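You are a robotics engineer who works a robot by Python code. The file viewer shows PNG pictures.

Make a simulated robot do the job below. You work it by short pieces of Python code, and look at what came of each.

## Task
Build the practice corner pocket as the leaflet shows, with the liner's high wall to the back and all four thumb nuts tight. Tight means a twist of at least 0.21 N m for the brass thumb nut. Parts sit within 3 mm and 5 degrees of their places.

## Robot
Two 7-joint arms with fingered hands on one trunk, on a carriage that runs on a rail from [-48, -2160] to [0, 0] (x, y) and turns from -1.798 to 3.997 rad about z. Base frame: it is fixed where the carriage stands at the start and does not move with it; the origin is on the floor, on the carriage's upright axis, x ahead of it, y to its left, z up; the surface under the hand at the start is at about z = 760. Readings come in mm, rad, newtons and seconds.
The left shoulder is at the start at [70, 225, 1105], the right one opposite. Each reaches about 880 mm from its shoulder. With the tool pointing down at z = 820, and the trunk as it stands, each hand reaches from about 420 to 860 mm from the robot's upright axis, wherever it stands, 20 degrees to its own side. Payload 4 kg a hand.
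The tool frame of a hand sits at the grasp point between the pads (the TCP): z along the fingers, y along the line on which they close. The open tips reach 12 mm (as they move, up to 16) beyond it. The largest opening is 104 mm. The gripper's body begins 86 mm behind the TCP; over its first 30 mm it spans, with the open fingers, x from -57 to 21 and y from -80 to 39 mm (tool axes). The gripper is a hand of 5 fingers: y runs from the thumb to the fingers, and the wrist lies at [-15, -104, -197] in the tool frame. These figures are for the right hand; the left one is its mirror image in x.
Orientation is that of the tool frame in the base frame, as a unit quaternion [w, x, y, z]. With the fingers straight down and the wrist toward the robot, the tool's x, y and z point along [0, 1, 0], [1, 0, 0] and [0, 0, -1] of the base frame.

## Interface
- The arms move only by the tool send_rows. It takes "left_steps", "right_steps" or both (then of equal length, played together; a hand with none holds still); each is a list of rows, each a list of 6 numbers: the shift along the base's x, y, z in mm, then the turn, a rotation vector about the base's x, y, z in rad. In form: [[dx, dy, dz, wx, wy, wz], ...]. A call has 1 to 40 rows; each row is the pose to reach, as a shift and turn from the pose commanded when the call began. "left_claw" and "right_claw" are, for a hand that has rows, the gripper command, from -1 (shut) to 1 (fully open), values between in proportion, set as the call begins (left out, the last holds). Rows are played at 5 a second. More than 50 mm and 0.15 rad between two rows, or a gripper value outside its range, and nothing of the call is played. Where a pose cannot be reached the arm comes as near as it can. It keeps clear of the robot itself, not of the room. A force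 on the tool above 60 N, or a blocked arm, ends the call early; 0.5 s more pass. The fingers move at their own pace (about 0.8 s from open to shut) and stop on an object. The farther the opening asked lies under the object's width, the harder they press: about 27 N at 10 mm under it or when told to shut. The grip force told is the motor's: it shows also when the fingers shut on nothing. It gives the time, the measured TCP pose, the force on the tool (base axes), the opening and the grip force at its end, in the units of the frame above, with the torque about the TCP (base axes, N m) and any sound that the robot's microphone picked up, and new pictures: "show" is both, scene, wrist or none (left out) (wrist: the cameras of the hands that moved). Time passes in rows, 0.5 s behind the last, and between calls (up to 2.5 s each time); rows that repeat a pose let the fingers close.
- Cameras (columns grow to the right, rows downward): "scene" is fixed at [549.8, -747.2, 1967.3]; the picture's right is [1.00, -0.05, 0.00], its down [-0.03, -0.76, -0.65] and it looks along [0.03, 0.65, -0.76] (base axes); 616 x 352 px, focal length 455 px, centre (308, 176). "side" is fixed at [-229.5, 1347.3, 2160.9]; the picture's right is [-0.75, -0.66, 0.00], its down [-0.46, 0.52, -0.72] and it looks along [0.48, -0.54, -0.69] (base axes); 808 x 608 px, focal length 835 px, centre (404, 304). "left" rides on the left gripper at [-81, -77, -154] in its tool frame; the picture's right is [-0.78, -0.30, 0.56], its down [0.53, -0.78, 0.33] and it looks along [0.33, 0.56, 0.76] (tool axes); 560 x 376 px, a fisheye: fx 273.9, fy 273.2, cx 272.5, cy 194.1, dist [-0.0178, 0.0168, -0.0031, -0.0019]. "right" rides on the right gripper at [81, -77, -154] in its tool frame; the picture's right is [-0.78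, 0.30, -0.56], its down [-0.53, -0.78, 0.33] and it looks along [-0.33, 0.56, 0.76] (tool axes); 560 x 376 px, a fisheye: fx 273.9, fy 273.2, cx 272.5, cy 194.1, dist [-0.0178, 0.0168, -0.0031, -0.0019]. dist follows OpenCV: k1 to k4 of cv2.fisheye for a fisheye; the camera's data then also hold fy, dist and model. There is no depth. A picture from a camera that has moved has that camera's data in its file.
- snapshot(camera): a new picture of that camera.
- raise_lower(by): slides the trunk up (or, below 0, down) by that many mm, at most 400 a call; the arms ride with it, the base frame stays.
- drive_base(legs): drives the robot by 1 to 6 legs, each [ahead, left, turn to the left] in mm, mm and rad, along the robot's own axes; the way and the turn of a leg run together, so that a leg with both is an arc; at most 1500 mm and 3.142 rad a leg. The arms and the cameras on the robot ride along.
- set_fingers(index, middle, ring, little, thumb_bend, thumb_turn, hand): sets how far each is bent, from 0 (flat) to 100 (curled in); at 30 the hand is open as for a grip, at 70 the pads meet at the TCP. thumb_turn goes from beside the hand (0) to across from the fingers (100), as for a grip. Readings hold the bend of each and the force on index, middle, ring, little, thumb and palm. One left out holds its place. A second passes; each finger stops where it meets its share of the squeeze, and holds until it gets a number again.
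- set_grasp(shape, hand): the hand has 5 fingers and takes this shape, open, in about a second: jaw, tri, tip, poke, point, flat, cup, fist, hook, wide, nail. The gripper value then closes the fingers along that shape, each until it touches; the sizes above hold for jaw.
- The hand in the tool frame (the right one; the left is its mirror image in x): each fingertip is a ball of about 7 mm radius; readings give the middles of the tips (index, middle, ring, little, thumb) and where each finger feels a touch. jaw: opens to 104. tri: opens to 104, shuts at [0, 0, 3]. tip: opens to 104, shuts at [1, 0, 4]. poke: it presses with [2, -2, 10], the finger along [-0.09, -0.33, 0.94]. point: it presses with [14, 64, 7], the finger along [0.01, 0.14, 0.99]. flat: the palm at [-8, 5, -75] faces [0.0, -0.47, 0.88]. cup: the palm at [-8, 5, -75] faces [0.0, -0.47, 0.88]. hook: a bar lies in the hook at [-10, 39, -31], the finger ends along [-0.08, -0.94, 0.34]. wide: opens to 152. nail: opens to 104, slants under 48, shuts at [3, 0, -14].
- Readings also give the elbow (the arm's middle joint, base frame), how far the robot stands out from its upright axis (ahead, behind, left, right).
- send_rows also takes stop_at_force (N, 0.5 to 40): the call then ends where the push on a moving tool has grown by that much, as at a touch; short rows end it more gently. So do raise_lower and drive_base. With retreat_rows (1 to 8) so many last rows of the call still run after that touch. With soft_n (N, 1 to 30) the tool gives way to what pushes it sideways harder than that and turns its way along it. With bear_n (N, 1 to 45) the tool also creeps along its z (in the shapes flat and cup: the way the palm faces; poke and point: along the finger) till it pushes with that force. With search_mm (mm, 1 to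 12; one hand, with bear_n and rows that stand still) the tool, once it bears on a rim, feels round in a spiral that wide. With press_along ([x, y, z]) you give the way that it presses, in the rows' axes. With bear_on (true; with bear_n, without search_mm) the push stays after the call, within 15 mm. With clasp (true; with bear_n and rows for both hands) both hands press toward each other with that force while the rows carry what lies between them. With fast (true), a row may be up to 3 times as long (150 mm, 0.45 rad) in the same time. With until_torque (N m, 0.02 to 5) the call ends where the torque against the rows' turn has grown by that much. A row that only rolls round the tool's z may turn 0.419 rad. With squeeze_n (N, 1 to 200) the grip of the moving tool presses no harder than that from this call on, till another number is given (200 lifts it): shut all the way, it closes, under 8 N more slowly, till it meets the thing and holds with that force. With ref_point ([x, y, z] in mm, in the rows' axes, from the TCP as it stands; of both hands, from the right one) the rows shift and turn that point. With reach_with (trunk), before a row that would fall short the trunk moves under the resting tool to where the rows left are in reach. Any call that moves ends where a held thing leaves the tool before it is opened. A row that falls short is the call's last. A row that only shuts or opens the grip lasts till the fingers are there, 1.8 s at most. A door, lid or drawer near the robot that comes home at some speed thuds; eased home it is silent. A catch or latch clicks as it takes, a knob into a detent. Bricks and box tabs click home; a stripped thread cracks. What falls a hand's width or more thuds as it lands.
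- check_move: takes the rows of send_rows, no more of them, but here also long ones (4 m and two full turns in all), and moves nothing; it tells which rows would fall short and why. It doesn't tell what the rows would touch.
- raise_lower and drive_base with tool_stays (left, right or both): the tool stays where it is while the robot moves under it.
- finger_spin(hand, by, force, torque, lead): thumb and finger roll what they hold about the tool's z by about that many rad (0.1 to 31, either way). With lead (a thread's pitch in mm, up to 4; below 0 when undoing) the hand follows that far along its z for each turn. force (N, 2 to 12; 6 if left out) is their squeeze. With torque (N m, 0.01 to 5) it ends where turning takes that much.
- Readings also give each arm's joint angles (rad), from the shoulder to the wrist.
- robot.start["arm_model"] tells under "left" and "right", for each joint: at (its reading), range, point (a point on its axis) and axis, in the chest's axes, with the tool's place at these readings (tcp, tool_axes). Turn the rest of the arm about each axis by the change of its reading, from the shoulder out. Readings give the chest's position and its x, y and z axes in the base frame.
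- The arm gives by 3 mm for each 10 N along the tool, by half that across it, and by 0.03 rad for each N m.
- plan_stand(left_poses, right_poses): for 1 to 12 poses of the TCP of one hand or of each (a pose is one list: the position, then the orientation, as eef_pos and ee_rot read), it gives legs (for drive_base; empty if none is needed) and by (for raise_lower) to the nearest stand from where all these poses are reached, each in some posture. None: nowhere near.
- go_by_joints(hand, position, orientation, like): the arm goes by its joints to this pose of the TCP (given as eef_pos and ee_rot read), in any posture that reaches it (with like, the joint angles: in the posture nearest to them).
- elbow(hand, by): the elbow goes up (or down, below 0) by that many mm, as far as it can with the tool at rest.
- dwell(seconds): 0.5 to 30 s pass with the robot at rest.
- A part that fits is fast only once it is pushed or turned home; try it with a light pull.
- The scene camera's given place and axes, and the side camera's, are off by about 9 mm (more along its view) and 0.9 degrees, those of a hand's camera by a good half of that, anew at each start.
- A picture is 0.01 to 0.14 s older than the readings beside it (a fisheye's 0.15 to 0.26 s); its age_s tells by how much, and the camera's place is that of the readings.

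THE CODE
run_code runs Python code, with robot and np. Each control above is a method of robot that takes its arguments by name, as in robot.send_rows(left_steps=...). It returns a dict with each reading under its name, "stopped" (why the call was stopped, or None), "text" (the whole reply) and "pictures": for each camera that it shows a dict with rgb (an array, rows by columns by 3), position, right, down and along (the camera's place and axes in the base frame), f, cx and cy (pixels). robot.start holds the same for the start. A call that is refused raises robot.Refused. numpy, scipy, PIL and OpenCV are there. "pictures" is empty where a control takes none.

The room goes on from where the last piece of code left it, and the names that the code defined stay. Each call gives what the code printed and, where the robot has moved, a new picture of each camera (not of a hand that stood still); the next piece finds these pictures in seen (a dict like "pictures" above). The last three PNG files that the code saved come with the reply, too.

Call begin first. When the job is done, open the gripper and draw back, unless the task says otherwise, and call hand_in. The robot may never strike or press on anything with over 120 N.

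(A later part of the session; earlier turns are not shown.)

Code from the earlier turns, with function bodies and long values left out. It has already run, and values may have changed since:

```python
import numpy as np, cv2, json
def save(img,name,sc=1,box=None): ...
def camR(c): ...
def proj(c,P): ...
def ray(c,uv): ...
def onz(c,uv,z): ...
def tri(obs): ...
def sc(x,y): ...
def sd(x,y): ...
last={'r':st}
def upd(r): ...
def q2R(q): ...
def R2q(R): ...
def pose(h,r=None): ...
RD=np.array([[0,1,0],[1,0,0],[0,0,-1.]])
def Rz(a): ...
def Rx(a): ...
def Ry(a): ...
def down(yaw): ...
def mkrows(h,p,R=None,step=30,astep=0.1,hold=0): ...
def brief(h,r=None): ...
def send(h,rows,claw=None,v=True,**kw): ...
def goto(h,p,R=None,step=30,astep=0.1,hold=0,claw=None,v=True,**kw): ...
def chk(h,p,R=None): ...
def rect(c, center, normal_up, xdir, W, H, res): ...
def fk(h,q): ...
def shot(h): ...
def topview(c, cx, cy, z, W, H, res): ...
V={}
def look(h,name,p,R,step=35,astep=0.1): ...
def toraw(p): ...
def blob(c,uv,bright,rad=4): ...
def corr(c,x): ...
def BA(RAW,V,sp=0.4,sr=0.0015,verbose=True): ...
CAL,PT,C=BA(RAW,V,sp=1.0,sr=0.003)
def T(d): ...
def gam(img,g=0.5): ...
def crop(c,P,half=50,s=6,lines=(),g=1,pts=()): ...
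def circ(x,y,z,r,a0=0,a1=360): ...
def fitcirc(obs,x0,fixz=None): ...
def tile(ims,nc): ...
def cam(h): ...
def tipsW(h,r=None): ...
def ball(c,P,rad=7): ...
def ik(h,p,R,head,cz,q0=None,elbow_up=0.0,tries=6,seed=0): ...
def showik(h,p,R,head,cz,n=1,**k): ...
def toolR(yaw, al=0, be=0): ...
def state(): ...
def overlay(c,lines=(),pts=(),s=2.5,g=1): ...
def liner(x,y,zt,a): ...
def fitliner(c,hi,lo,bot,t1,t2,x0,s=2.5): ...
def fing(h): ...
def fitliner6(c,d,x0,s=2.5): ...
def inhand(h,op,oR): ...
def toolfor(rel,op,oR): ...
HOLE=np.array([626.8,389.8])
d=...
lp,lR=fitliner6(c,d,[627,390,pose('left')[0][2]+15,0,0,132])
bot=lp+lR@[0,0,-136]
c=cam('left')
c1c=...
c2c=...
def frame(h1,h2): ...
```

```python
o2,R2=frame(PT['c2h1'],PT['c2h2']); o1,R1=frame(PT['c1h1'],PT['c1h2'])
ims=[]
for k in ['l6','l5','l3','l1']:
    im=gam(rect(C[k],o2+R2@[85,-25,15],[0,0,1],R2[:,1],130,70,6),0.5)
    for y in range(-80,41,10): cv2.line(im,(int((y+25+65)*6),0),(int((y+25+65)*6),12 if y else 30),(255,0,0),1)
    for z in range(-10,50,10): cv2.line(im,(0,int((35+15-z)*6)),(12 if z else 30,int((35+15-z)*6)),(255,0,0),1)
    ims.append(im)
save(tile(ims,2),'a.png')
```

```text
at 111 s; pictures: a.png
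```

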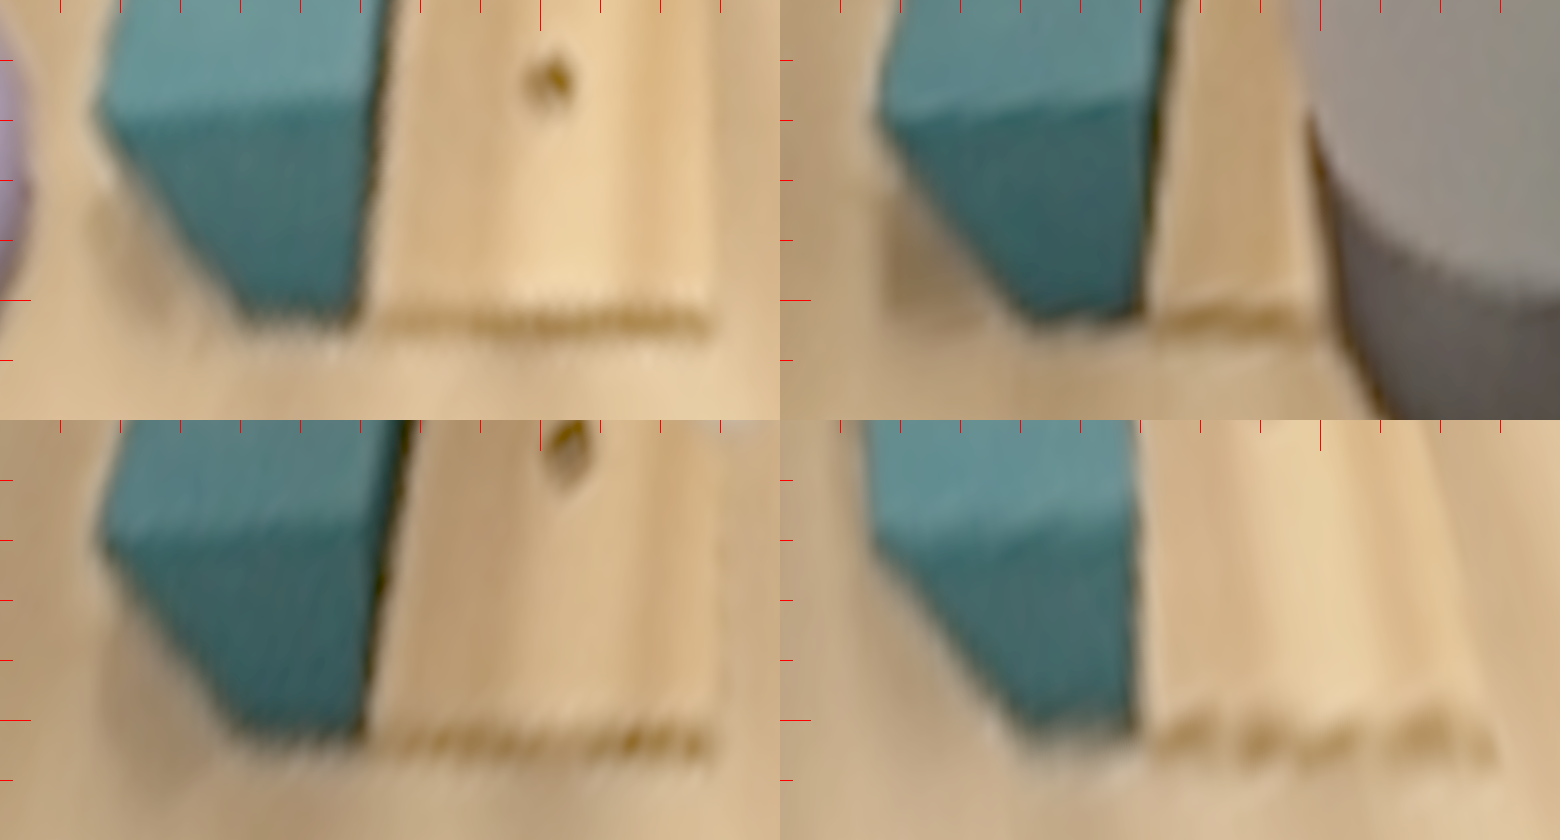

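```python
oAB,RAB=frame(PT['sB'],PT['sA']); oCD,RCD=frame(PT['sD'],PT['sC']); print(oAB,oCD)
print('c1 pick'); 
for head in [-17,0]: showik('left',[530,712,795],toolR(0),head,1050,n=2,tries=5)
print('c1 place 177')
for head,cz in [(-17,1120),(-17,1250),(-35,1120),(-35,1250)]: print(head,cz); showik('left',[627,243,895],toolR(177),head,cz,n=3,tries=10)
print('c2 pick')
for head in [-17,-25]: showik('left',[684,693,793],toolR(-17.3,-25),head,1020,n=1,tries=4)
print('c2 place')
for head in [-45,-30]: showik('left',[783,373,893],toolR(87,-25),head,1100,n=1,tries=4);showik('left',[783,373,893],toolR(87,0),head,1100,n=1,tries=4)
```

```text
[776.25 425.85 918.52] [574.95 245.41 921.39]
c1 pick
err 0.0 margin 0.74 [ 1.64  1.8  -1.83  0.91  2.12 -0.91 -0.78] elbow [ 175.  532. 1041.] wrist [426. 727. 992.]
err 0.0 margin 0.74 [ 1.64  1.8  -1.83  0.91  2.12 -0.91 -0.78] elbow [ 175.  532. 1041.] wrist [426. 727. 992.]
err 0.0 margin 0.82 [ 0.67  1.16 -0.18  0.85  1.35 -1.19 -0.64] elbow [171. 536. 954.] wrist [426. 727. 992.]
err 0.0 margin 0.82 [ 0.67  1.16 -0.18  0.85  1.35 -1.19 -0.64] elbow [171. 536. 954.] wrist [426. 727. 992.]
c1 place 177
-17 1120
err 0.0 margin 0.19 [ 1.79 -0.06  2.14  1.    0.74  1.81 -0.53] elbow [ 452.   93. 1183.] wrist [ 731.  223. 1092.]
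err 0.0 margin 0.18 [ 1.78 -0.07  2.11  1.    0.76  1.82 -0.54] elbow [ 452.   91. 1179.] wrist [ 731.  223. 1092.]
err 0.0 margin 0.07 [ 1.76  0.78 -2.07  0.99 -1.    1.94  0.41] elbow [ 439.  338. 1158.] wrist [ 731.  223. 1092.]
-17 1250
err 0.0 margin 0.28 [ 1.49 -0.03  2.05  0.84  0.98  1.73 -0.49] elbow [ 459.  104. 1215.] wrist [ 731.  223. 1092.]
err 0.0 margin 0.27 [ 1.49 -0.03  2.04  0.84  0.99  1.74 -0.49] elbow [ 459.  103. 1213.] wrist [ 731.  223. 1092.]
err 0.0 margin 0.21 [ 1.44  0.72 -1.92  0.84 -1.14  1.8   0.32] elbow [ 447.  318. 1209.] wrist [ 731.  223. 1092.]
-35 1120
err 0.0 margin 0.35 [ 1.86  0.21  2.02  1.3   0.68  1.66 -0.72] elbow [ 497.   34. 1205.] wrist [ 731.  223. 1092.]
err 0.0 margin 0.31 [-0.71  2.08  0.09  1.3  -0.75  1.7   0.29] elbow [ 458.  316. 1233.] wrist [ 731.  223. 1092.]
err 0.0 margin 0.29 [ 1.79  0.18  1.93  1.3   0.78  1.71 -0.78] elbow [ 498.   23. 1185.] wrist [ 731.  223. 1092.]
-35 1250
err 0.0 margin 0.40 [ 1.52  0.23  2.03  1.17  0.98  1.61 -0.73] elbow [ 508.   34. 1224.] wrist [ 731.  223. 1092.]
err 0.0 margin 0.40 [ 1.52  0.23  2.03  1.17  0.98  1.61 -0.73] elbow [ 508.   34. 1224.] wrist [ 731.  223. 1092.]
err 0.0 margin 0.29 [ 1.45  1.27 -1.93  1.17 -1.15  1.72  0.39] elbow [ 465.  339. 1229.] wrist [ 731.  223. 1092.]
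c2 pick
err 0.0 margin 0.67 [ 0.57  1.28 -0.05  0.7   1.25 -0.98 -1.03] elbow [295. 485. 947.] wrist [564. 657. 978.]
err 0.0 margin 0.69 [ 1.11  1.65 -1.41  0.72  2.15 -0.69 -1.14] elbow [ 297.  485. 1026.] wrist [564. 657. 978.]
c2 place
err 0.0 margin 0.23 [ 1.59  1.18 -1.86  0.33 -2.03  1.77 -1.9 ] elbow [ 530.  221. 1098.] wrist [ 847.  265. 1078.]
err 0.0 margin 0.54 [-0.03  1.81 -0.4   1.14  1.35 -1.47  1.9 ] elbow [ 458.  330. 1171.] wrist [ 763.  270. 1090.]
err 14.4 margin 0.09 [ 1.48  0.72 -0.88  0.12  0.21 -1.77  1.18] elbow [ 510.  212. 1090.] wrist [ 826.  261. 1080.]
err 0.0 margin 0.36 [ 1.75  1.17 -1.9   0.99 -2.04  1.65 -1.29] elbow [ 454.  351. 1120.] wrist [ 763.  270. 1090.]
at 111 s; pictures: none, as the robot has not moved
```

```python
def cushion(o,R,bev):
    # wire model in world; bev=+1 bevel at local +x
    s=bev
    Ls=[[(-85,-29,0),(-85,28,0),(85,28,0),(85,-29,0)],[(-85*s,-29,34),(85*s,-29,34),(35*s,-74.5,30),(-85*s,-74.5,30),(-85*s,-29,34)]]
    out=[]
    for L in Ls:
        L=np.array(L,float); out.append(np.concatenate([np.linspace(L[i],L[i+1],12) for i in range(len(L)-1)])@R.T+o)
    return out+[circ(x,0,0,4.8)@R.T+o for x in(-55,55)]
upd(robot.set_grasp(shape='tri',hand='left'))
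pg=np.array([531,716,794.5])
goto('left',pg+[0,0,55],down(-0.3),step=20,claw=0.5,hold=3)
c=cam('left'); state()
save(overlay(c,cushion(o1,R1,1)+cushion(o2,R2,-1)+[ball(c,P) for P in tipsW('left')[[0,1,4]]]),'a.png')
```

```text
left t 115.6 pos [531.  716.7 849. ] z [-0.  0. -1.] yaw 0.2 F [0.1, -0.4, 0.4] T [0.01, 0.0, 0.04] w 77.8 g 0.1 stop None
base [0.4, -2.1, -0.296] deg -17.0 chest [-0.0, -0.4, 1121.0] stop None
   left [531.0, 716.7, 849.0] q [1.192, 1.745, -1.672, 0.853, 2.478, -0.801, -0.941] elb [195.4, 531.3, 1135.1]
   right [392.7, -358.1, 1133.4] q [2.335, 1.028, -1.768, 2.072, -1.562, 1.461, -2.112] elb [52.4, -547.4, 1253.3]
at 116 s; pictures: scene, left, side, a.png
```

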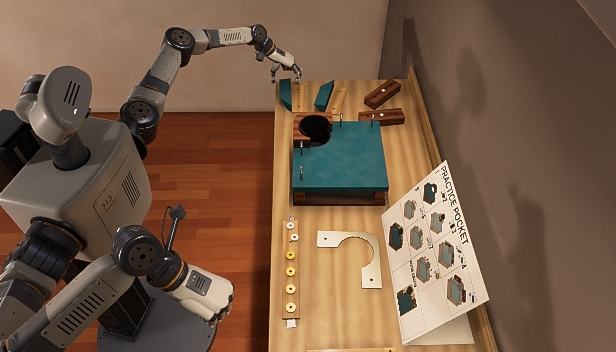

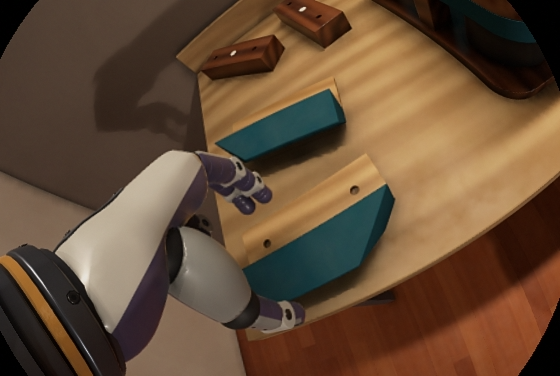

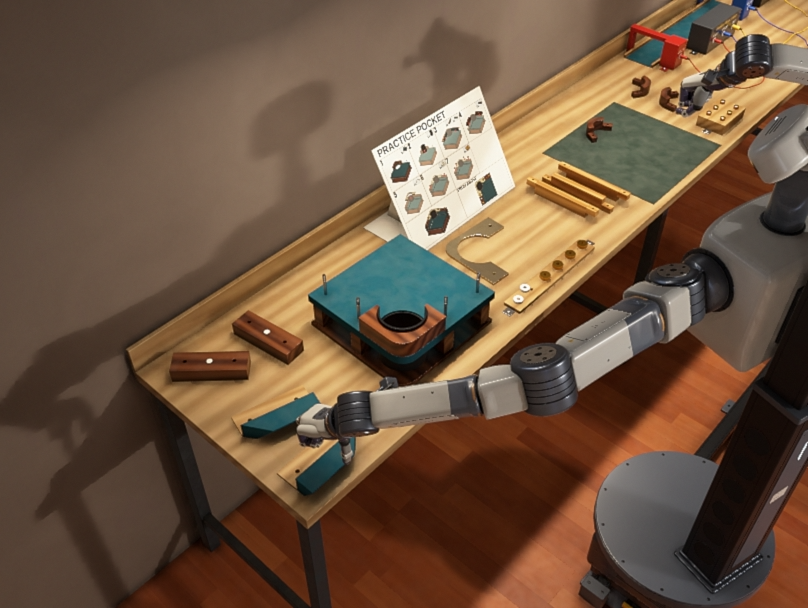

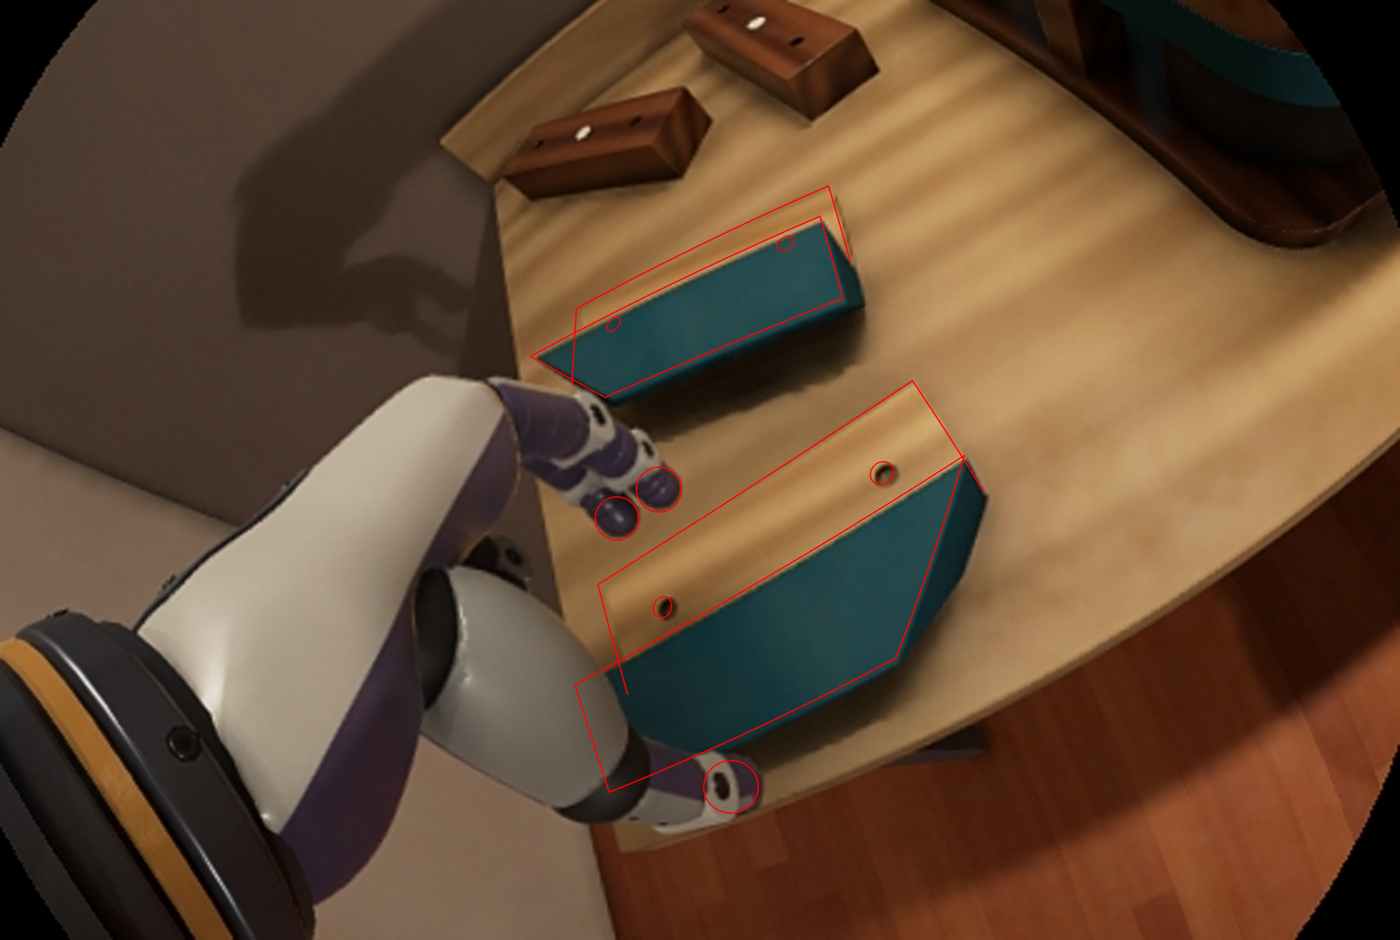

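```python
pg=np.array([530.5,716,793])
r=goto('left',pg,down(-0.3),step=7,stop_at_force=4)
assert r['stopped'] is None and np.linalg.norm(pose('left')[0]-pg)<3
send('left',[[0]*6]*6,claw=-1,squeeze_n=20); fing('left')
V['g0']=cam('left')
send('left',[[0,0,z,0,0,0] for z in (3,6,10,15,20,20,20,20)]); fing('left'); print(last['r'].get('left_mean force'))
c=cam('left')
save(tile([crop(V['g0'],o1+[-35,0,15],110,3,cushion(o1,R1,1)),crop(c,o1+[-35,0,35],110,3,cushion(o1+[0,0,20],R1,1))],2),'a.png')
```

```text
left t 118.3 pos [530.6 716.6 793.6] z [ 0. -0. -1.] yaw -0.3 F [0.8, -0.4, 0.8] T [0.01, -0.02, 0.01] w 77.8 g 0.0 stop None
left t 121.1 pos [530.4 716.7 793.7] z [ 0.  0. -1.] yaw -0.3 F [-0.5, -0.1, 0.2] T [0.03, -0.15, -0.01] w 38.5 g 19.9 stop None
  bend [55.0, 55.0, 100.0, 100.0, 55.0, 100.0] ff [10.0, 10.4, 0.0, 0.1, 19.3, 0.1] w 38.5 g 19.9
  tips [[-9.3, 24.8, 4.6], [8.7, 25.5, 4.9], [24.2, -6.7, -64.0], [37.0, -6.4, -70.0], [-1.1, -27.7, 3.7]]
   left_touch [[-9.0, 21.2, 4.7], [9.2, 21.6, 4.0], None, None, [0.5, -24.3, -2.0]]
left t 122.8 pos [531.1 715.4 813.2] z [-0.   -0.01 -1.  ] yaw -0.8 F [-0.1, 0.3, -2.3] T [0.03, 0.06, -0.02] w 37.4 g 20.3 stop None
  bend [55.0, 55.0, 100.0, 100.0, 55.0, 100.0] ff [10.3, 9.7, 0.0, 0.0, 17.6, 0.0] w 37.4 g 20.3
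  tips [[-7.9, 27.2, 4.8], [9.3, 26.7, 4.8], [25.5, -5.4, -66.3], [37.0, -6.4, -70.0], [-1.1, -27.7, 3.7]]
   left_touch [[-8.1, 21.6, 4.6], [8.9, 22.2, 3.7], None, None, [-0.6, -25.2, -2.6]]
[-0.04, 0.13, -2.02]
at 123 s; pictures: scene, left, side, a.png
```

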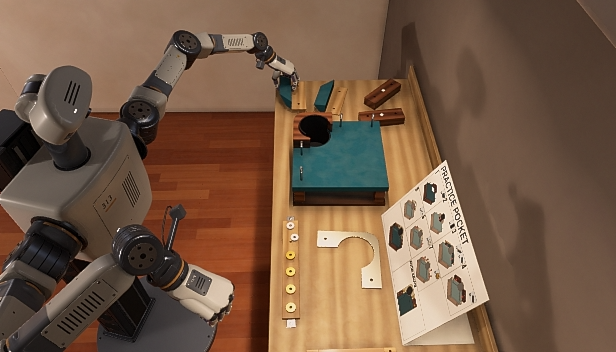

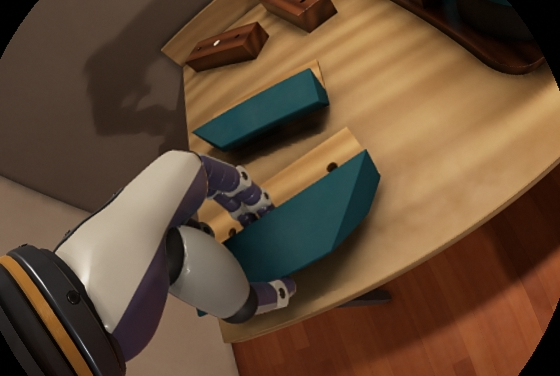

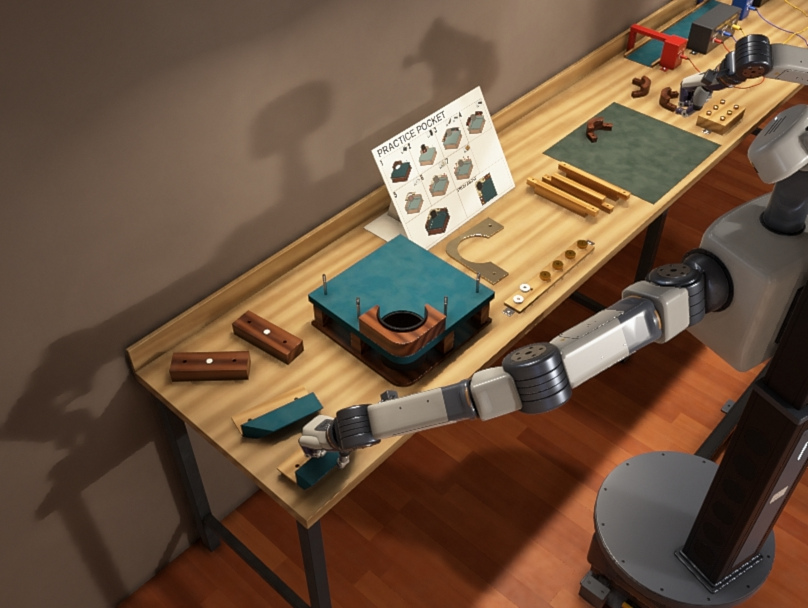

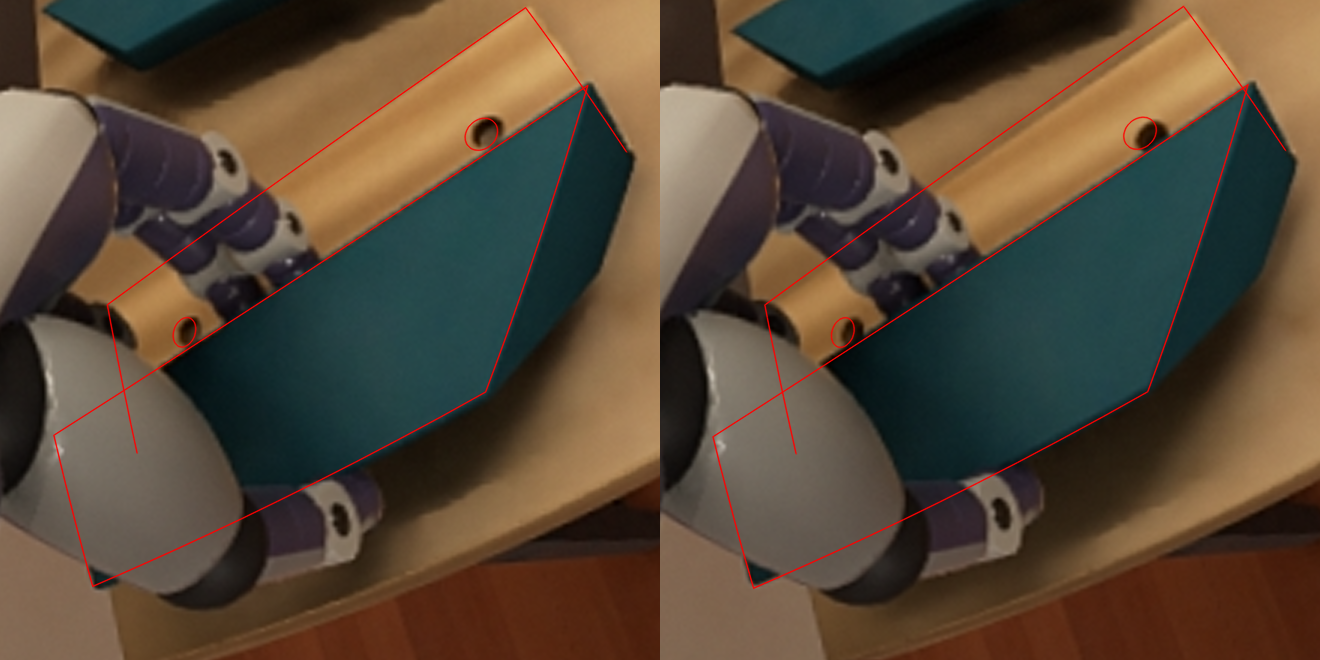

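```python
V['g1']=c
goto('left',[535,700,900],down(0),step=15)
goto('left',[560,600,985],down(10),step=18,hold=4); fing('left')
V['g2']=cam('left')
upd(robot.dwell(seconds=3)); V['g3']=cam('left'); fing('left')
save(tile([cv2.resize(V[k]['rgb'][110:330,180:400],None,fx=3.5,fy=3.5,interpolation=cv2.INTER_CUBIC) for k in['g0','g1','g2','g3']],2),'a.png')
```

```text
left t 124.4 pos [534.5 700.4 900.8] z [ 0.  0. -1.] yaw 0.3 F [-0.4, -0.3, -2.3] T [0.0, 0.04, -0.05] w 37.4 g 20.0 stop None
left t 126.9 pos [559.3 600.  983.3] z [-0. -0. -1.] yaw 9.8 F [-0.1, 0.4, -2.1] T [0.01, 0.04, -0.01] w 38.4 g 19.8 stop None
  bend [55.0, 55.0, 100.0, 100.0, 55.0, 100.0] ff [11.3, 9.4, 0.0, 0.1, 18.0, 0.0] w 38.4 g 19.8
  tips [[-7.8, 25.7, 4.2], [9.7, 25.2, 4.0], [25.5, -5.4, -66.3], [37.0, -6.4, -70.0], [0.6, -27.9, 2.1]]
   left_touch [[-7.6, 21.8, 4.1], [9.1, 21.6, 3.9], None, None, [-0.4, -24.4, -2.8]]
  bend [55.0, 55.0, 100.0, 100.0, 55.0, 100.0] ff [11.3, 9.5, 0.0, 0.0, 18.1, 0.0] w 37.9 g 20.5
  tips [[-7.8, 25.7, 4.2], [9.7, 25.2, 4.0], [25.5, -5.4, -66.3], [37.0, -6.4, -70.0], [0.7, -28.3, 2.1]]
   left_touch [[-8.0, 22.8, 3.9], [8.6, 22.8, 3.3], None, None, [0.1, -23.7, -2.6]]
at 130 s; pictures: scene, left, side, a.png
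```

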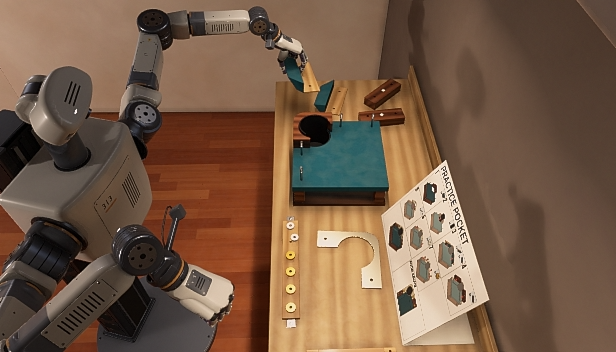

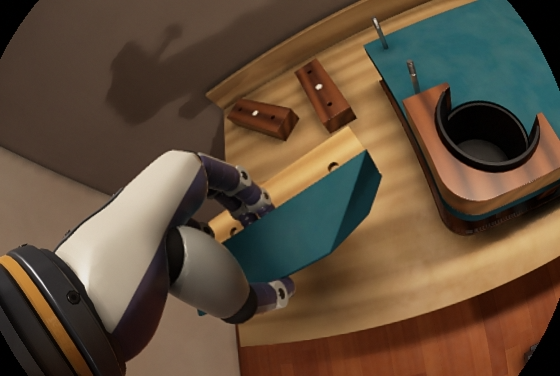

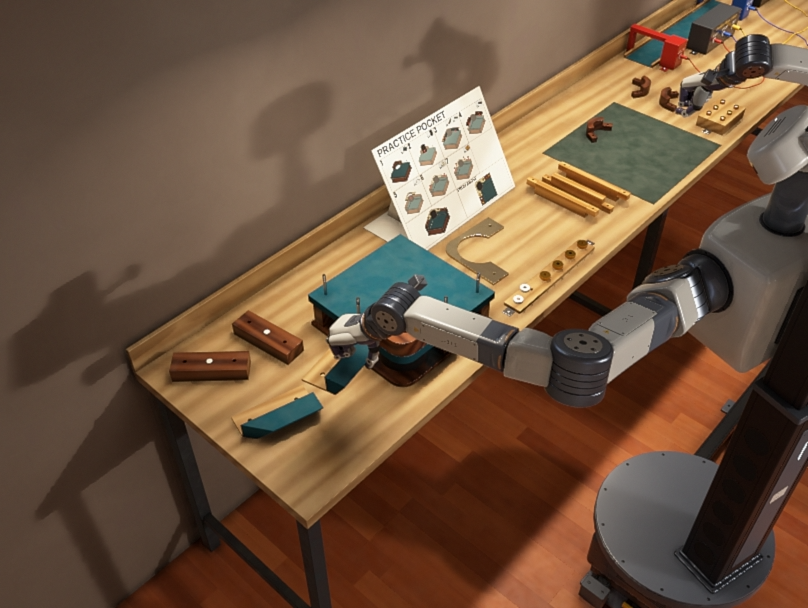

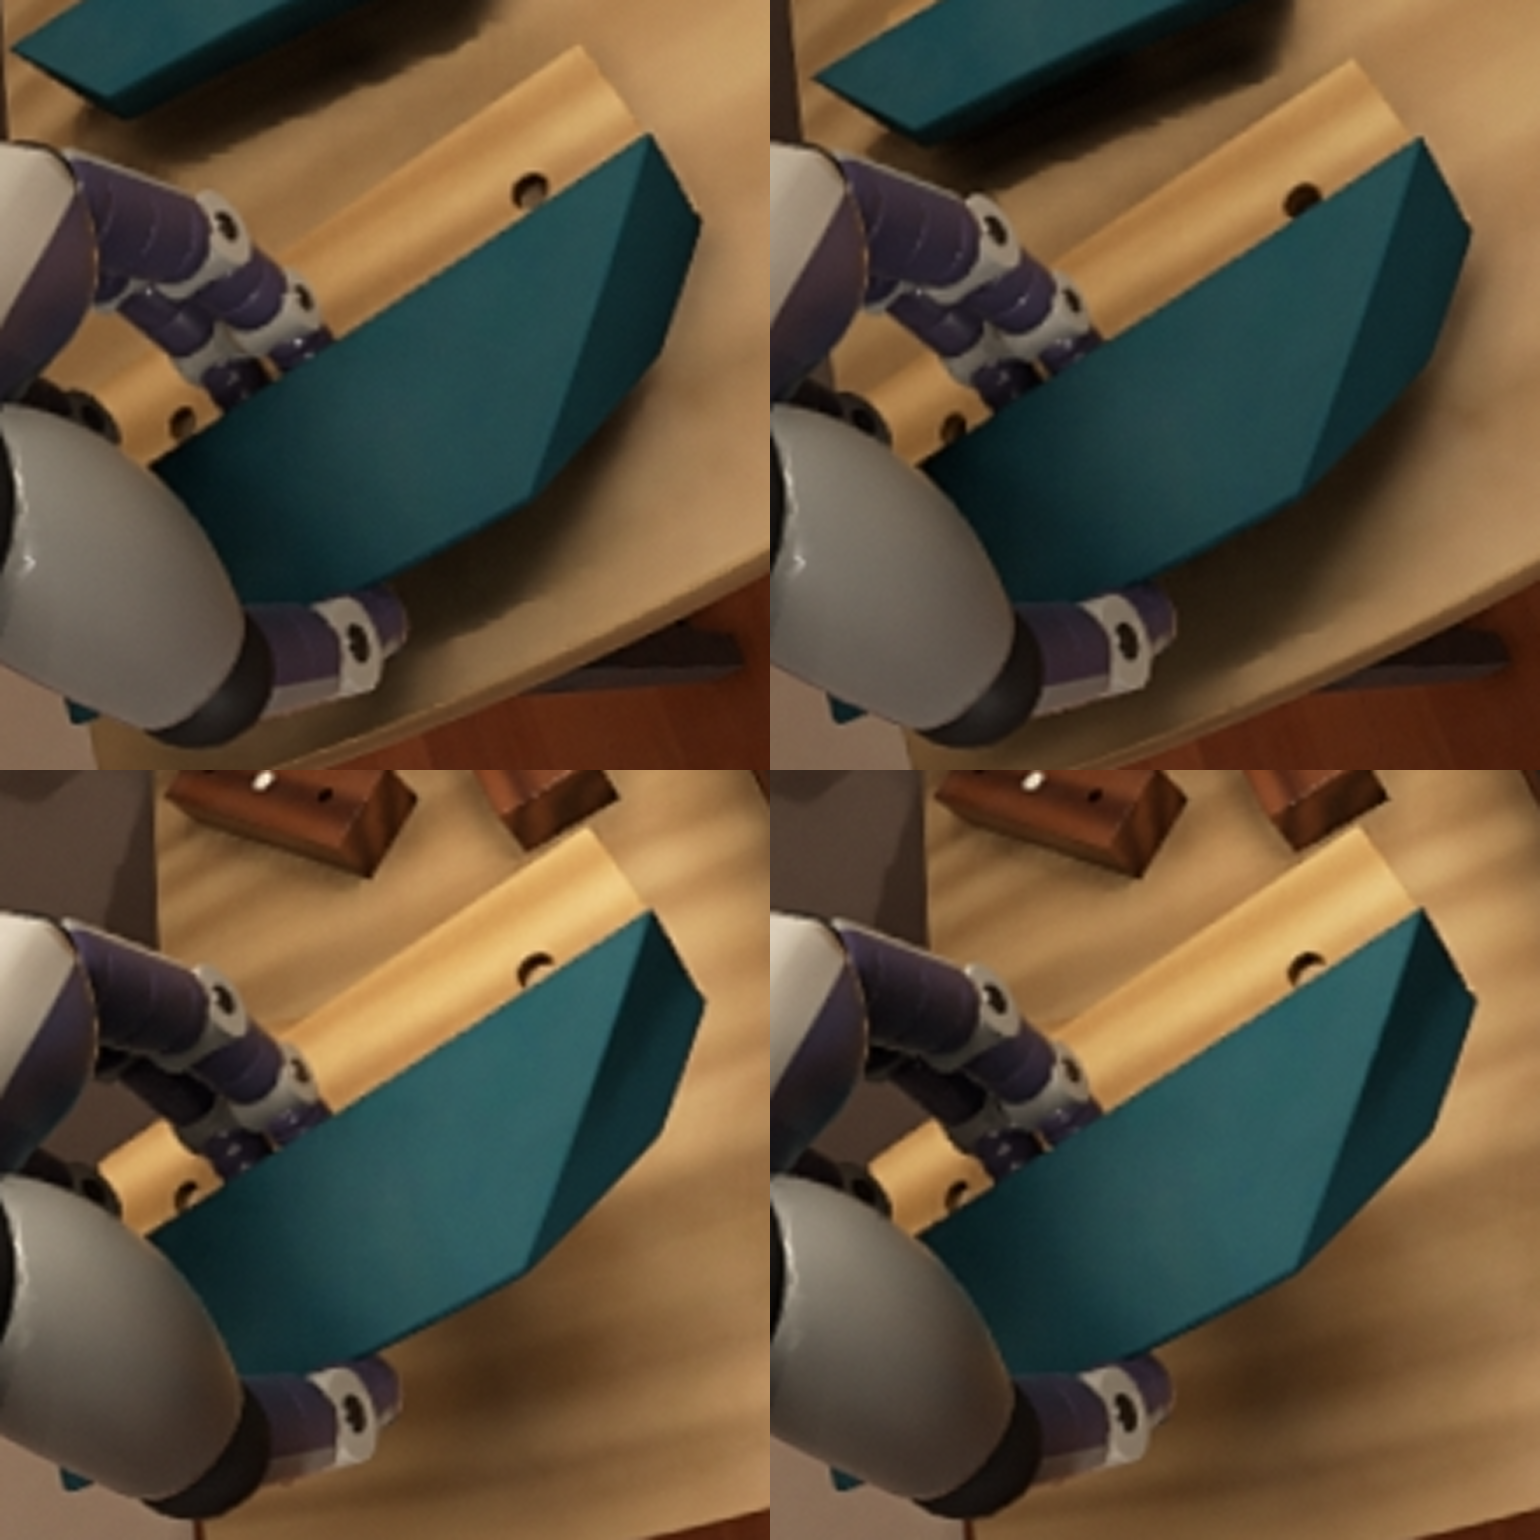

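```python
r=goto('left',[660,380,1000],down(70),step=20,astep=0.08); state()
r=upd(robot.drive_base(legs=[[0,0,float(np.radians(-17))]],tool_stays='left')); state()
chk('left',[640,260,1000],down(177))
```

```text
left t 133.2 pos [ 661.1  381.1 1000.5] z [-0.  0. -1.] yaw 70.2 F [0.2, 1.1, -1.7] T [-0.05, 0.03, 0.01] w 37.9 g 20.0 stop None
base [0.4, -2.1, -0.296] deg -17.0 chest [0.8, 0.2, 1122.6] stop None
   left [661.1, 381.1, 1000.5] q [1.302, 1.192, -0.986, 1.576, 0.778, -2.009, 1.585] elb [353.1, 448.8, 1097.9]
   right [393.8, -358.5, 1134.3] q [2.335, 1.028, -1.768, 2.073, -1.562, 1.461, -2.112] elb [55.6, -547.2, 1252.2]
base [3.8, -0.7, -0.592] deg -33.9 chest [0.9, -0.5, 1121.2] stop None
   left [660.9, 380.3, 999.5] q [1.15, 1.765, -0.998, 1.742, 1.028, -1.836, 1.679] elb [340.6, 449.8, 1150.8]
   right [271.2, -458.1, 1133.2] q [2.337, 1.026, -1.766, 2.07, -1.559, 1.463, -2.114] elb [-107.2, -537.9, 1253.0]
left hand would fall short: row 14 (row 14: joint 5, 7 at its end (1 is at the shoulder); short by 3.0 mm and 0.035 rad; another posture of the arm reaches the last pose; with reach_with the robot looks for a place from which the rows are in reach)
left fingertips at the last pose, as now bent (base frame): [[614.0, 269.0, 997.0], [613.0, 252.0, 997.0], [643.0, 233.0, 1067.0], [644.0, 222.0, 1071.0], [667.0, 258.0, 998.0]]
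at 136 s; pictures: scene, right, left, side
```

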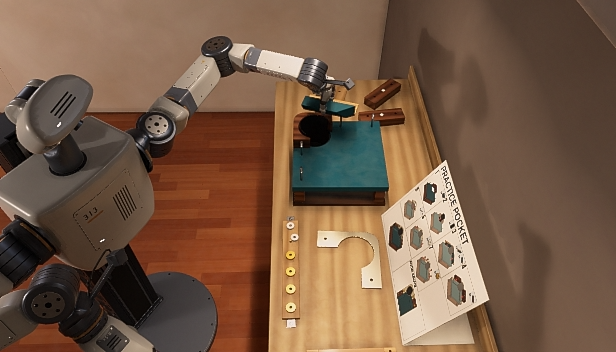

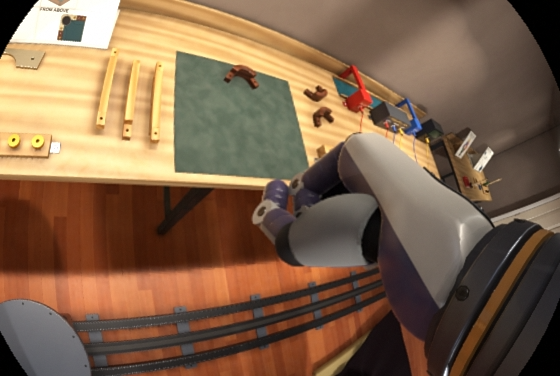

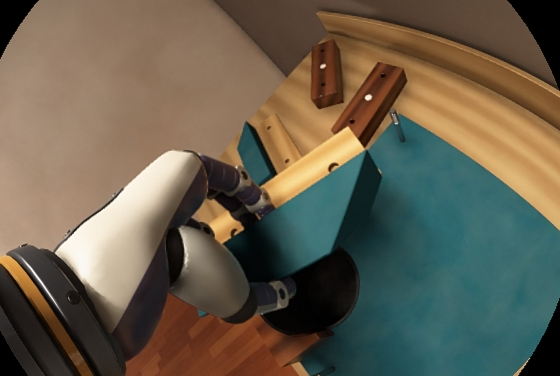

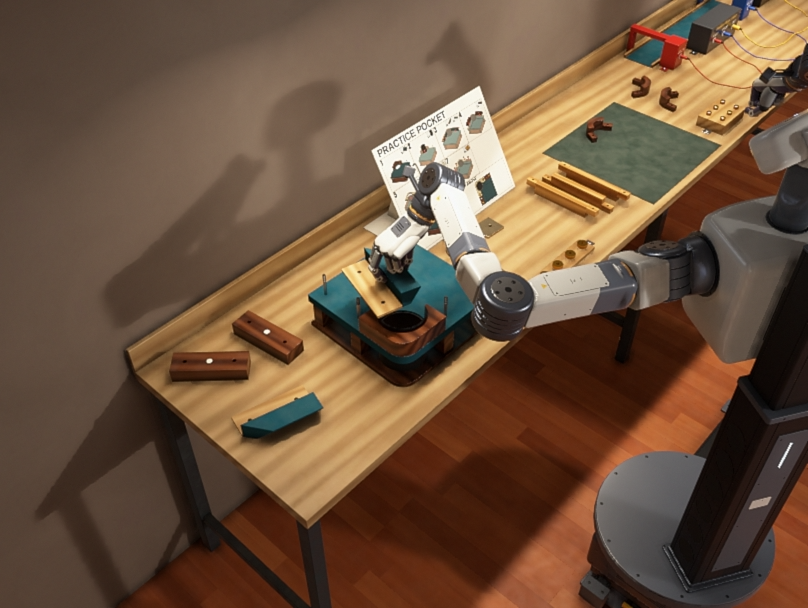

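```python
Rp=down(140)@Rx(0)
Rp=Rz(140)@Ry(-3)@RD
chk('left',[740,265,990],Rp); chk('left',[740,265,893],Rp)
r=goto('left',[740,265,990],Rp,step=20,astep=0.08); state()
assert 'short' not in r['text']
r=goto('left',[740,265,915],Rp,step=12)
assert 'short' not in r['text']
r=send('left',[[0,0,-2*(i+1),0,0,0] for i in range(15)],stop_at_force=3); state(); fing('left')
```

```text
every row is in reach
left fingertips at the last pose, as now bent (base frame): [[725.0, 287.0, 989.0], [714.0, 274.0, 989.0], [729.0, 239.0, 1057.0], [723.0, 230.0, 1061.0], [761.0, 247.0, 987.0]]
left hand would fall short: row 9 (row 9: joint 1 at its end (1 is at the shoulder); short by 8.0 mm and 0.052 rad; another posture of the arm reaches the last pose; with reach_with the robot looks for a place from which the rows are in reach)
left fingertips at the last pose, as now bent (base frame): [[725.0, 287.0, 892.0], [714.0, 274.0, 892.0], [729.0, 239.0, 960.0], [723.0, 230.0, 964.0], [761.0, 247.0, 890.0]]
left t 141.0 pos [739.8 264.7 989.7] z [-0.04  0.04 -1.  ] yaw 140.0 F [-0.5, -0.1, -2.2] T [-0.01, -0.03, -0.02] w 38.0 g 20.2 stop None
base [3.8, -0.7, -0.592] deg -33.9 chest [0.6, -0.5, 1121.5] stop None
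   left [739.8, 264.7, 989.7] q [-1.066, 2.368, 0.3, 0.665, 2.131, -1.983, 2.548] elb [501.9, 214.2, 1224.6]
   right [270.9, -458.1, 1133.3] q [2.323, 1.028, -1.751, 2.07, -1.564, 1.47, -2.114] elb [-107.6, -541.4, 1249.3]
left t 143.1 pos [739.4 264.5 917.4] z [-0.03  0.03 -1.  ] yaw 139.8 F [0.0, -0.6, -2.1] T [-0.04, -0.03, -0.01] w 37.8 g 19.8 stop None
left t 143.8 pos [739.3 265.5 916.5] z [-0.03  0.03 -1.  ] yaw 139.7 F [0.1, -0.2, -2.5] T [-0.02, 0.0, 0.01] w 37.8 g 20.2 stop None
   >> left hand out of reach, approached as far as the arm can: row 2 (row 2: joint 1 at its end (1 is at the shoulder); short by 4.0 mm and 0.0 rad)
base [3.8, -0.7, -0.592] deg -33.9 chest [0.0, -1.2, 1120.6] stop None
   left [739.3, 265.5, 916.5] q [-1.159, 2.47, -0.052, 0.71, 2.503, -1.751, 2.513] elb [509.3, 185.7, 1209.6]
   right [271.2, -458.3, 1133.2] q [2.339, 1.026, -1.766, 2.066, -1.557, 1.464, -2.115] elb [-104.2, -536.2, 1250.0]
  bend [56.0, 56.0, 100.0, 100.0, 55.0, 100.0] ff [9.5, 8.8, 0.1, 0.1, 16.0, 0.1] w 37.8 g 20.2
  tips [[-7.8, 25.7, 4.2], [9.7, 25.2, 4.0], [25.5, -5.4, -66.3], [37.0, -6.4, -70.0], [0.7, -26.9, 3.0]]
   left_touch [[-8.0, 21.8, 4.0], [9.2, 22.6, 4.2], None, None, [0.0, -24.8, -3.9]]
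at 144 s; pictures: scene, left, side
```

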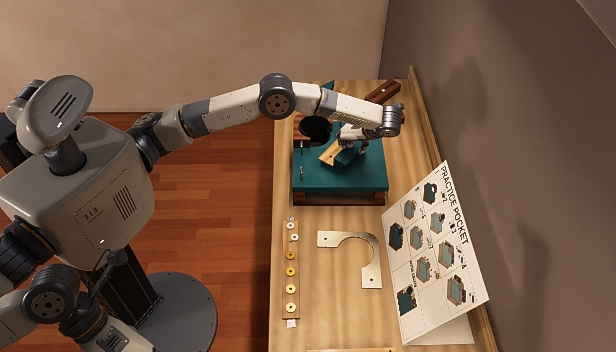

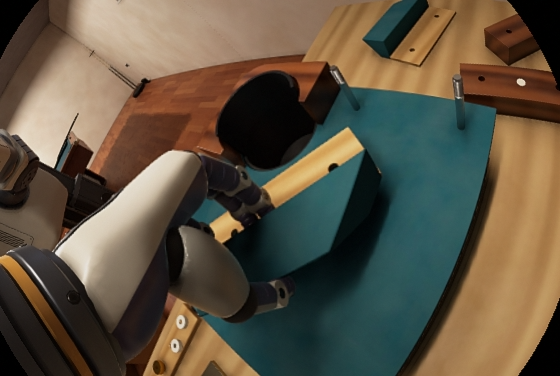

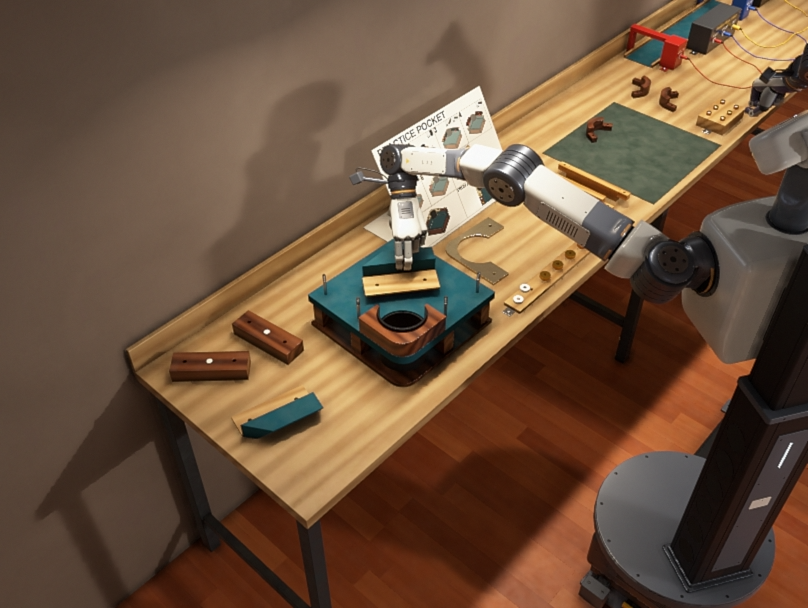

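```python
r=upd(robot.raise_lower(by=-30,stop_at_force=3)); brief('left'); state(); fing('left')
```

```text
left t 146.1 pos [740.3 265.1 891.6] z [-0.03  0.03 -1.  ] yaw 140.0 F [0.4, 0.6, 1.5] T [0.03, 0.08, -0.04] w 38.4 g 19.9 stop the force on the tool changed by as much as was asked; the commanded pose is now the measured one
base [3.8, -0.7, -0.592] deg -33.9 chest [-0.7, 1.0, 1096.6] stop the force on the tool changed by as much as was asked; the commanded pose is now the measured one
   left [740.3, 265.1, 891.6] q [-1.164, 2.466, -0.04, 0.705, 2.492, -1.756, 2.515] elb [507.2, 186.0, 1183.8]
   right [269.8, -457.5, 1109.6] q [2.337, 1.028, -1.768, 2.072, -1.56, 1.461, -2.114] elb [-109.3, -537.1, 1227.8]
  bend [56.0, 56.0, 100.0, 100.0, 55.0, 100.0] ff [10.0, 9.0, 0.1, 0.0, 18.1, 0.0] w 38.4 g 19.9
  tips [[-8.6, 24.6, 3.5], [10.2, 25.2, 3.1], [25.5, -5.4, -66.3], [37.0, -6.4, -70.0], [-1.1, -28.0, 2.9]]
   left_touch [[-7.5, 22.5, 3.2], [8.6, 21.1, 2.8], None, None, [-1.0, -25.2, -4.4]]
at 146 s; pictures: scene, right, left, side
```

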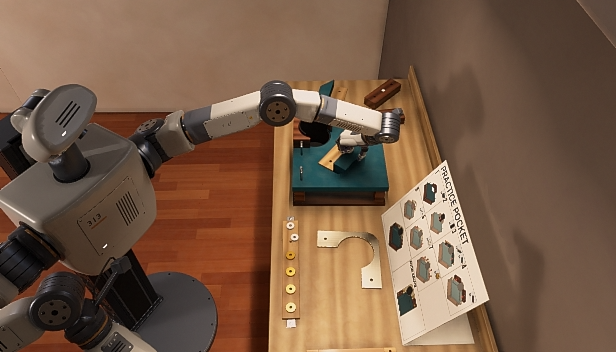

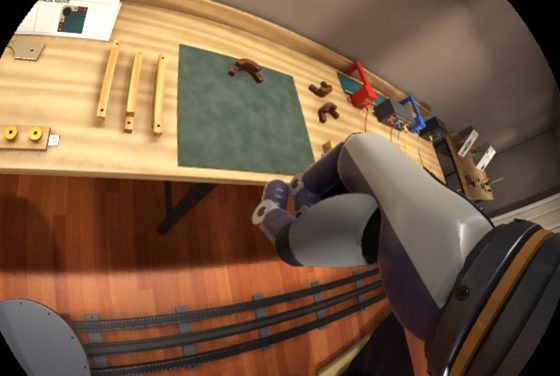

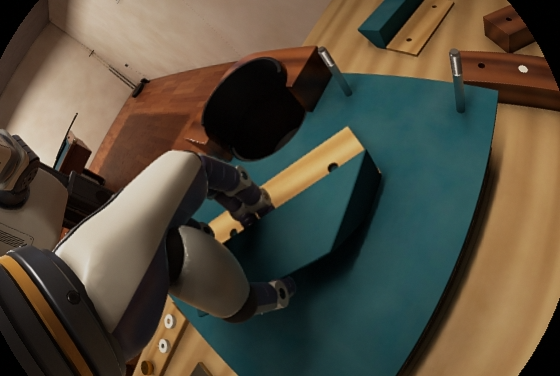

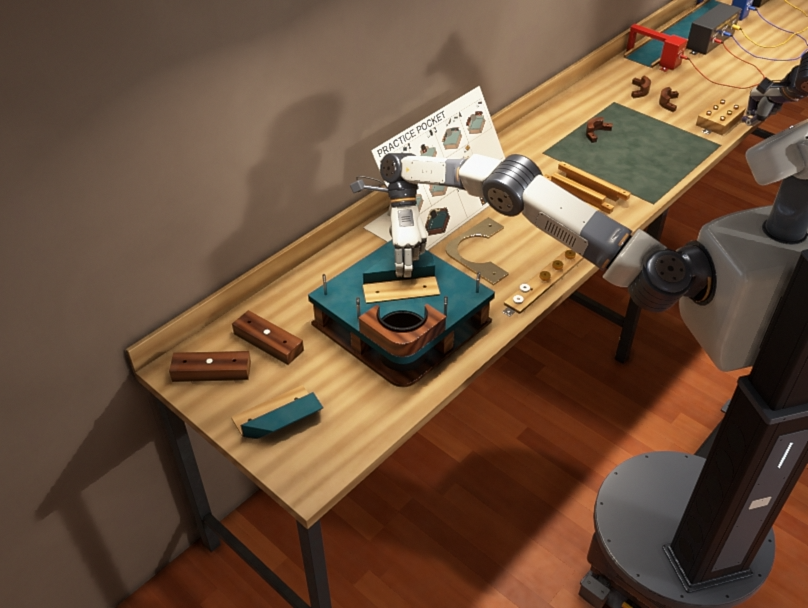

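```python
send('left',[[0]*6]*4,claw=0.4); fing('left')
r=upd(robot.raise_lower(by=110)); brief('left')
r=goto('left',[720,300,1010],down(70),step=25,astep=0.1); state()
r=goto('left',[700,300,1010],down(-10),step=25,astep=0.1); state()
r=goto('left',[720,290,970],down(-40),step=25,astep=0.1,hold=3); state()
c=cam('left'); save(overlay(c,[],list(PT.values())),'a.png')
```

```text
left t 147.9 pos [740.1 265.1 891.7] z [-0.03  0.03 -1.  ] yaw 139.7 F [-0.9, 0.9, 0.0] T [0.01, -0.01, 0.02] w 72.0 g 0.1 stop None
  bend [42.0, 42.0, 95.0, 96.0, 42.0, 99.0] ff [0.0, 0.1, 0.1, 0.0, 0.0, 0.0] w 72.0 g 0.1
  tips [[-7.7, 43.3, 4.4], [8.9, 43.0, 3.7], [25.9, -7.1, -55.7], [36.2, -8.3, -62.2], [-0.3, -44.7, 2.5]]
left t 149.9 pos [ 738.4  264.8 1001.1] z [-0.04  0.03 -1.  ] yaw 139.8 F [0.0, 0.1, 0.8] T [-0.02, -0.03, 0.0] w 72.0 g 0.1 stop None
left t 153.0 pos [ 721.1  301.3 1012. ] z [ 0.01  0.   -1.  ] yaw 70.1 F [0.1, 0.2, 0.2] T [0.04, 0.04, 0.01] w 72.0 g 0.0 stop None
base [3.8, -0.7, -0.592] deg -33.9 chest [0.9, -0.1, 1207.5] stop None
   left [721.1, 301.3, 1012.0] q [-0.438, 2.208, -0.19, 1.595, 1.553, -1.168, 2.058] elb [424.6, 320.9, 1379.3]
   right [270.5, -457.0, 1218.5] q [2.335, 1.028, -1.766, 2.072, -1.562, 1.461, -2.112] elb [-109.9, -537.4, 1340.2]
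left t 156.3 pos [ 698.3  299.5 1009.4] z [ 0.  0. -1.] yaw -9.8 F [0.1, 0.0, -0.4] T [0.0, 0.03, 0.0] w 72.0 g 0.0 stop None
base [3.8, -0.7, -0.592] deg -33.9 chest [-0.4, 1.2, 1208.6] stop None
   left [698.3, 299.5, 1009.4] q [0.258, 2.087, -0.81, 1.751, 1.752, -0.412, 0.419] elb [327.7, 412.0, 1363.7]
   right [269.3, -456.7, 1219.6] q [2.334, 1.03, -1.768, 2.073, -1.564, 1.459, -2.112] elb [-109.9, -537.4, 1340.2]
left t 158.1 pos [721.3 289.4 969.4] z [-0.  0. -1.] yaw -40.1 F [0.5, 0.4, -0.3] T [0.0, 0.0, 0.05] w 72.0 g 0.0 stop None
base [3.8, -0.7, -0.592] deg -33.9 chest [-0.9, 0.1, 1208.8] stop None
   left [721.3, 289.4, 969.4] q [0.634, 1.782, -0.977, 1.463, 2.161, -0.695, -0.625] elb [351.5, 440.1, 1261.2]
   right [269.3, -456.3, 1220.5] q [2.334, 1.03, -1.768, 2.073, -1.564, 1.461, -2.11] elb [-109.9, -537.4, 1340.2]
at 158 s; pictures: scene, right, left, side, a.png
```

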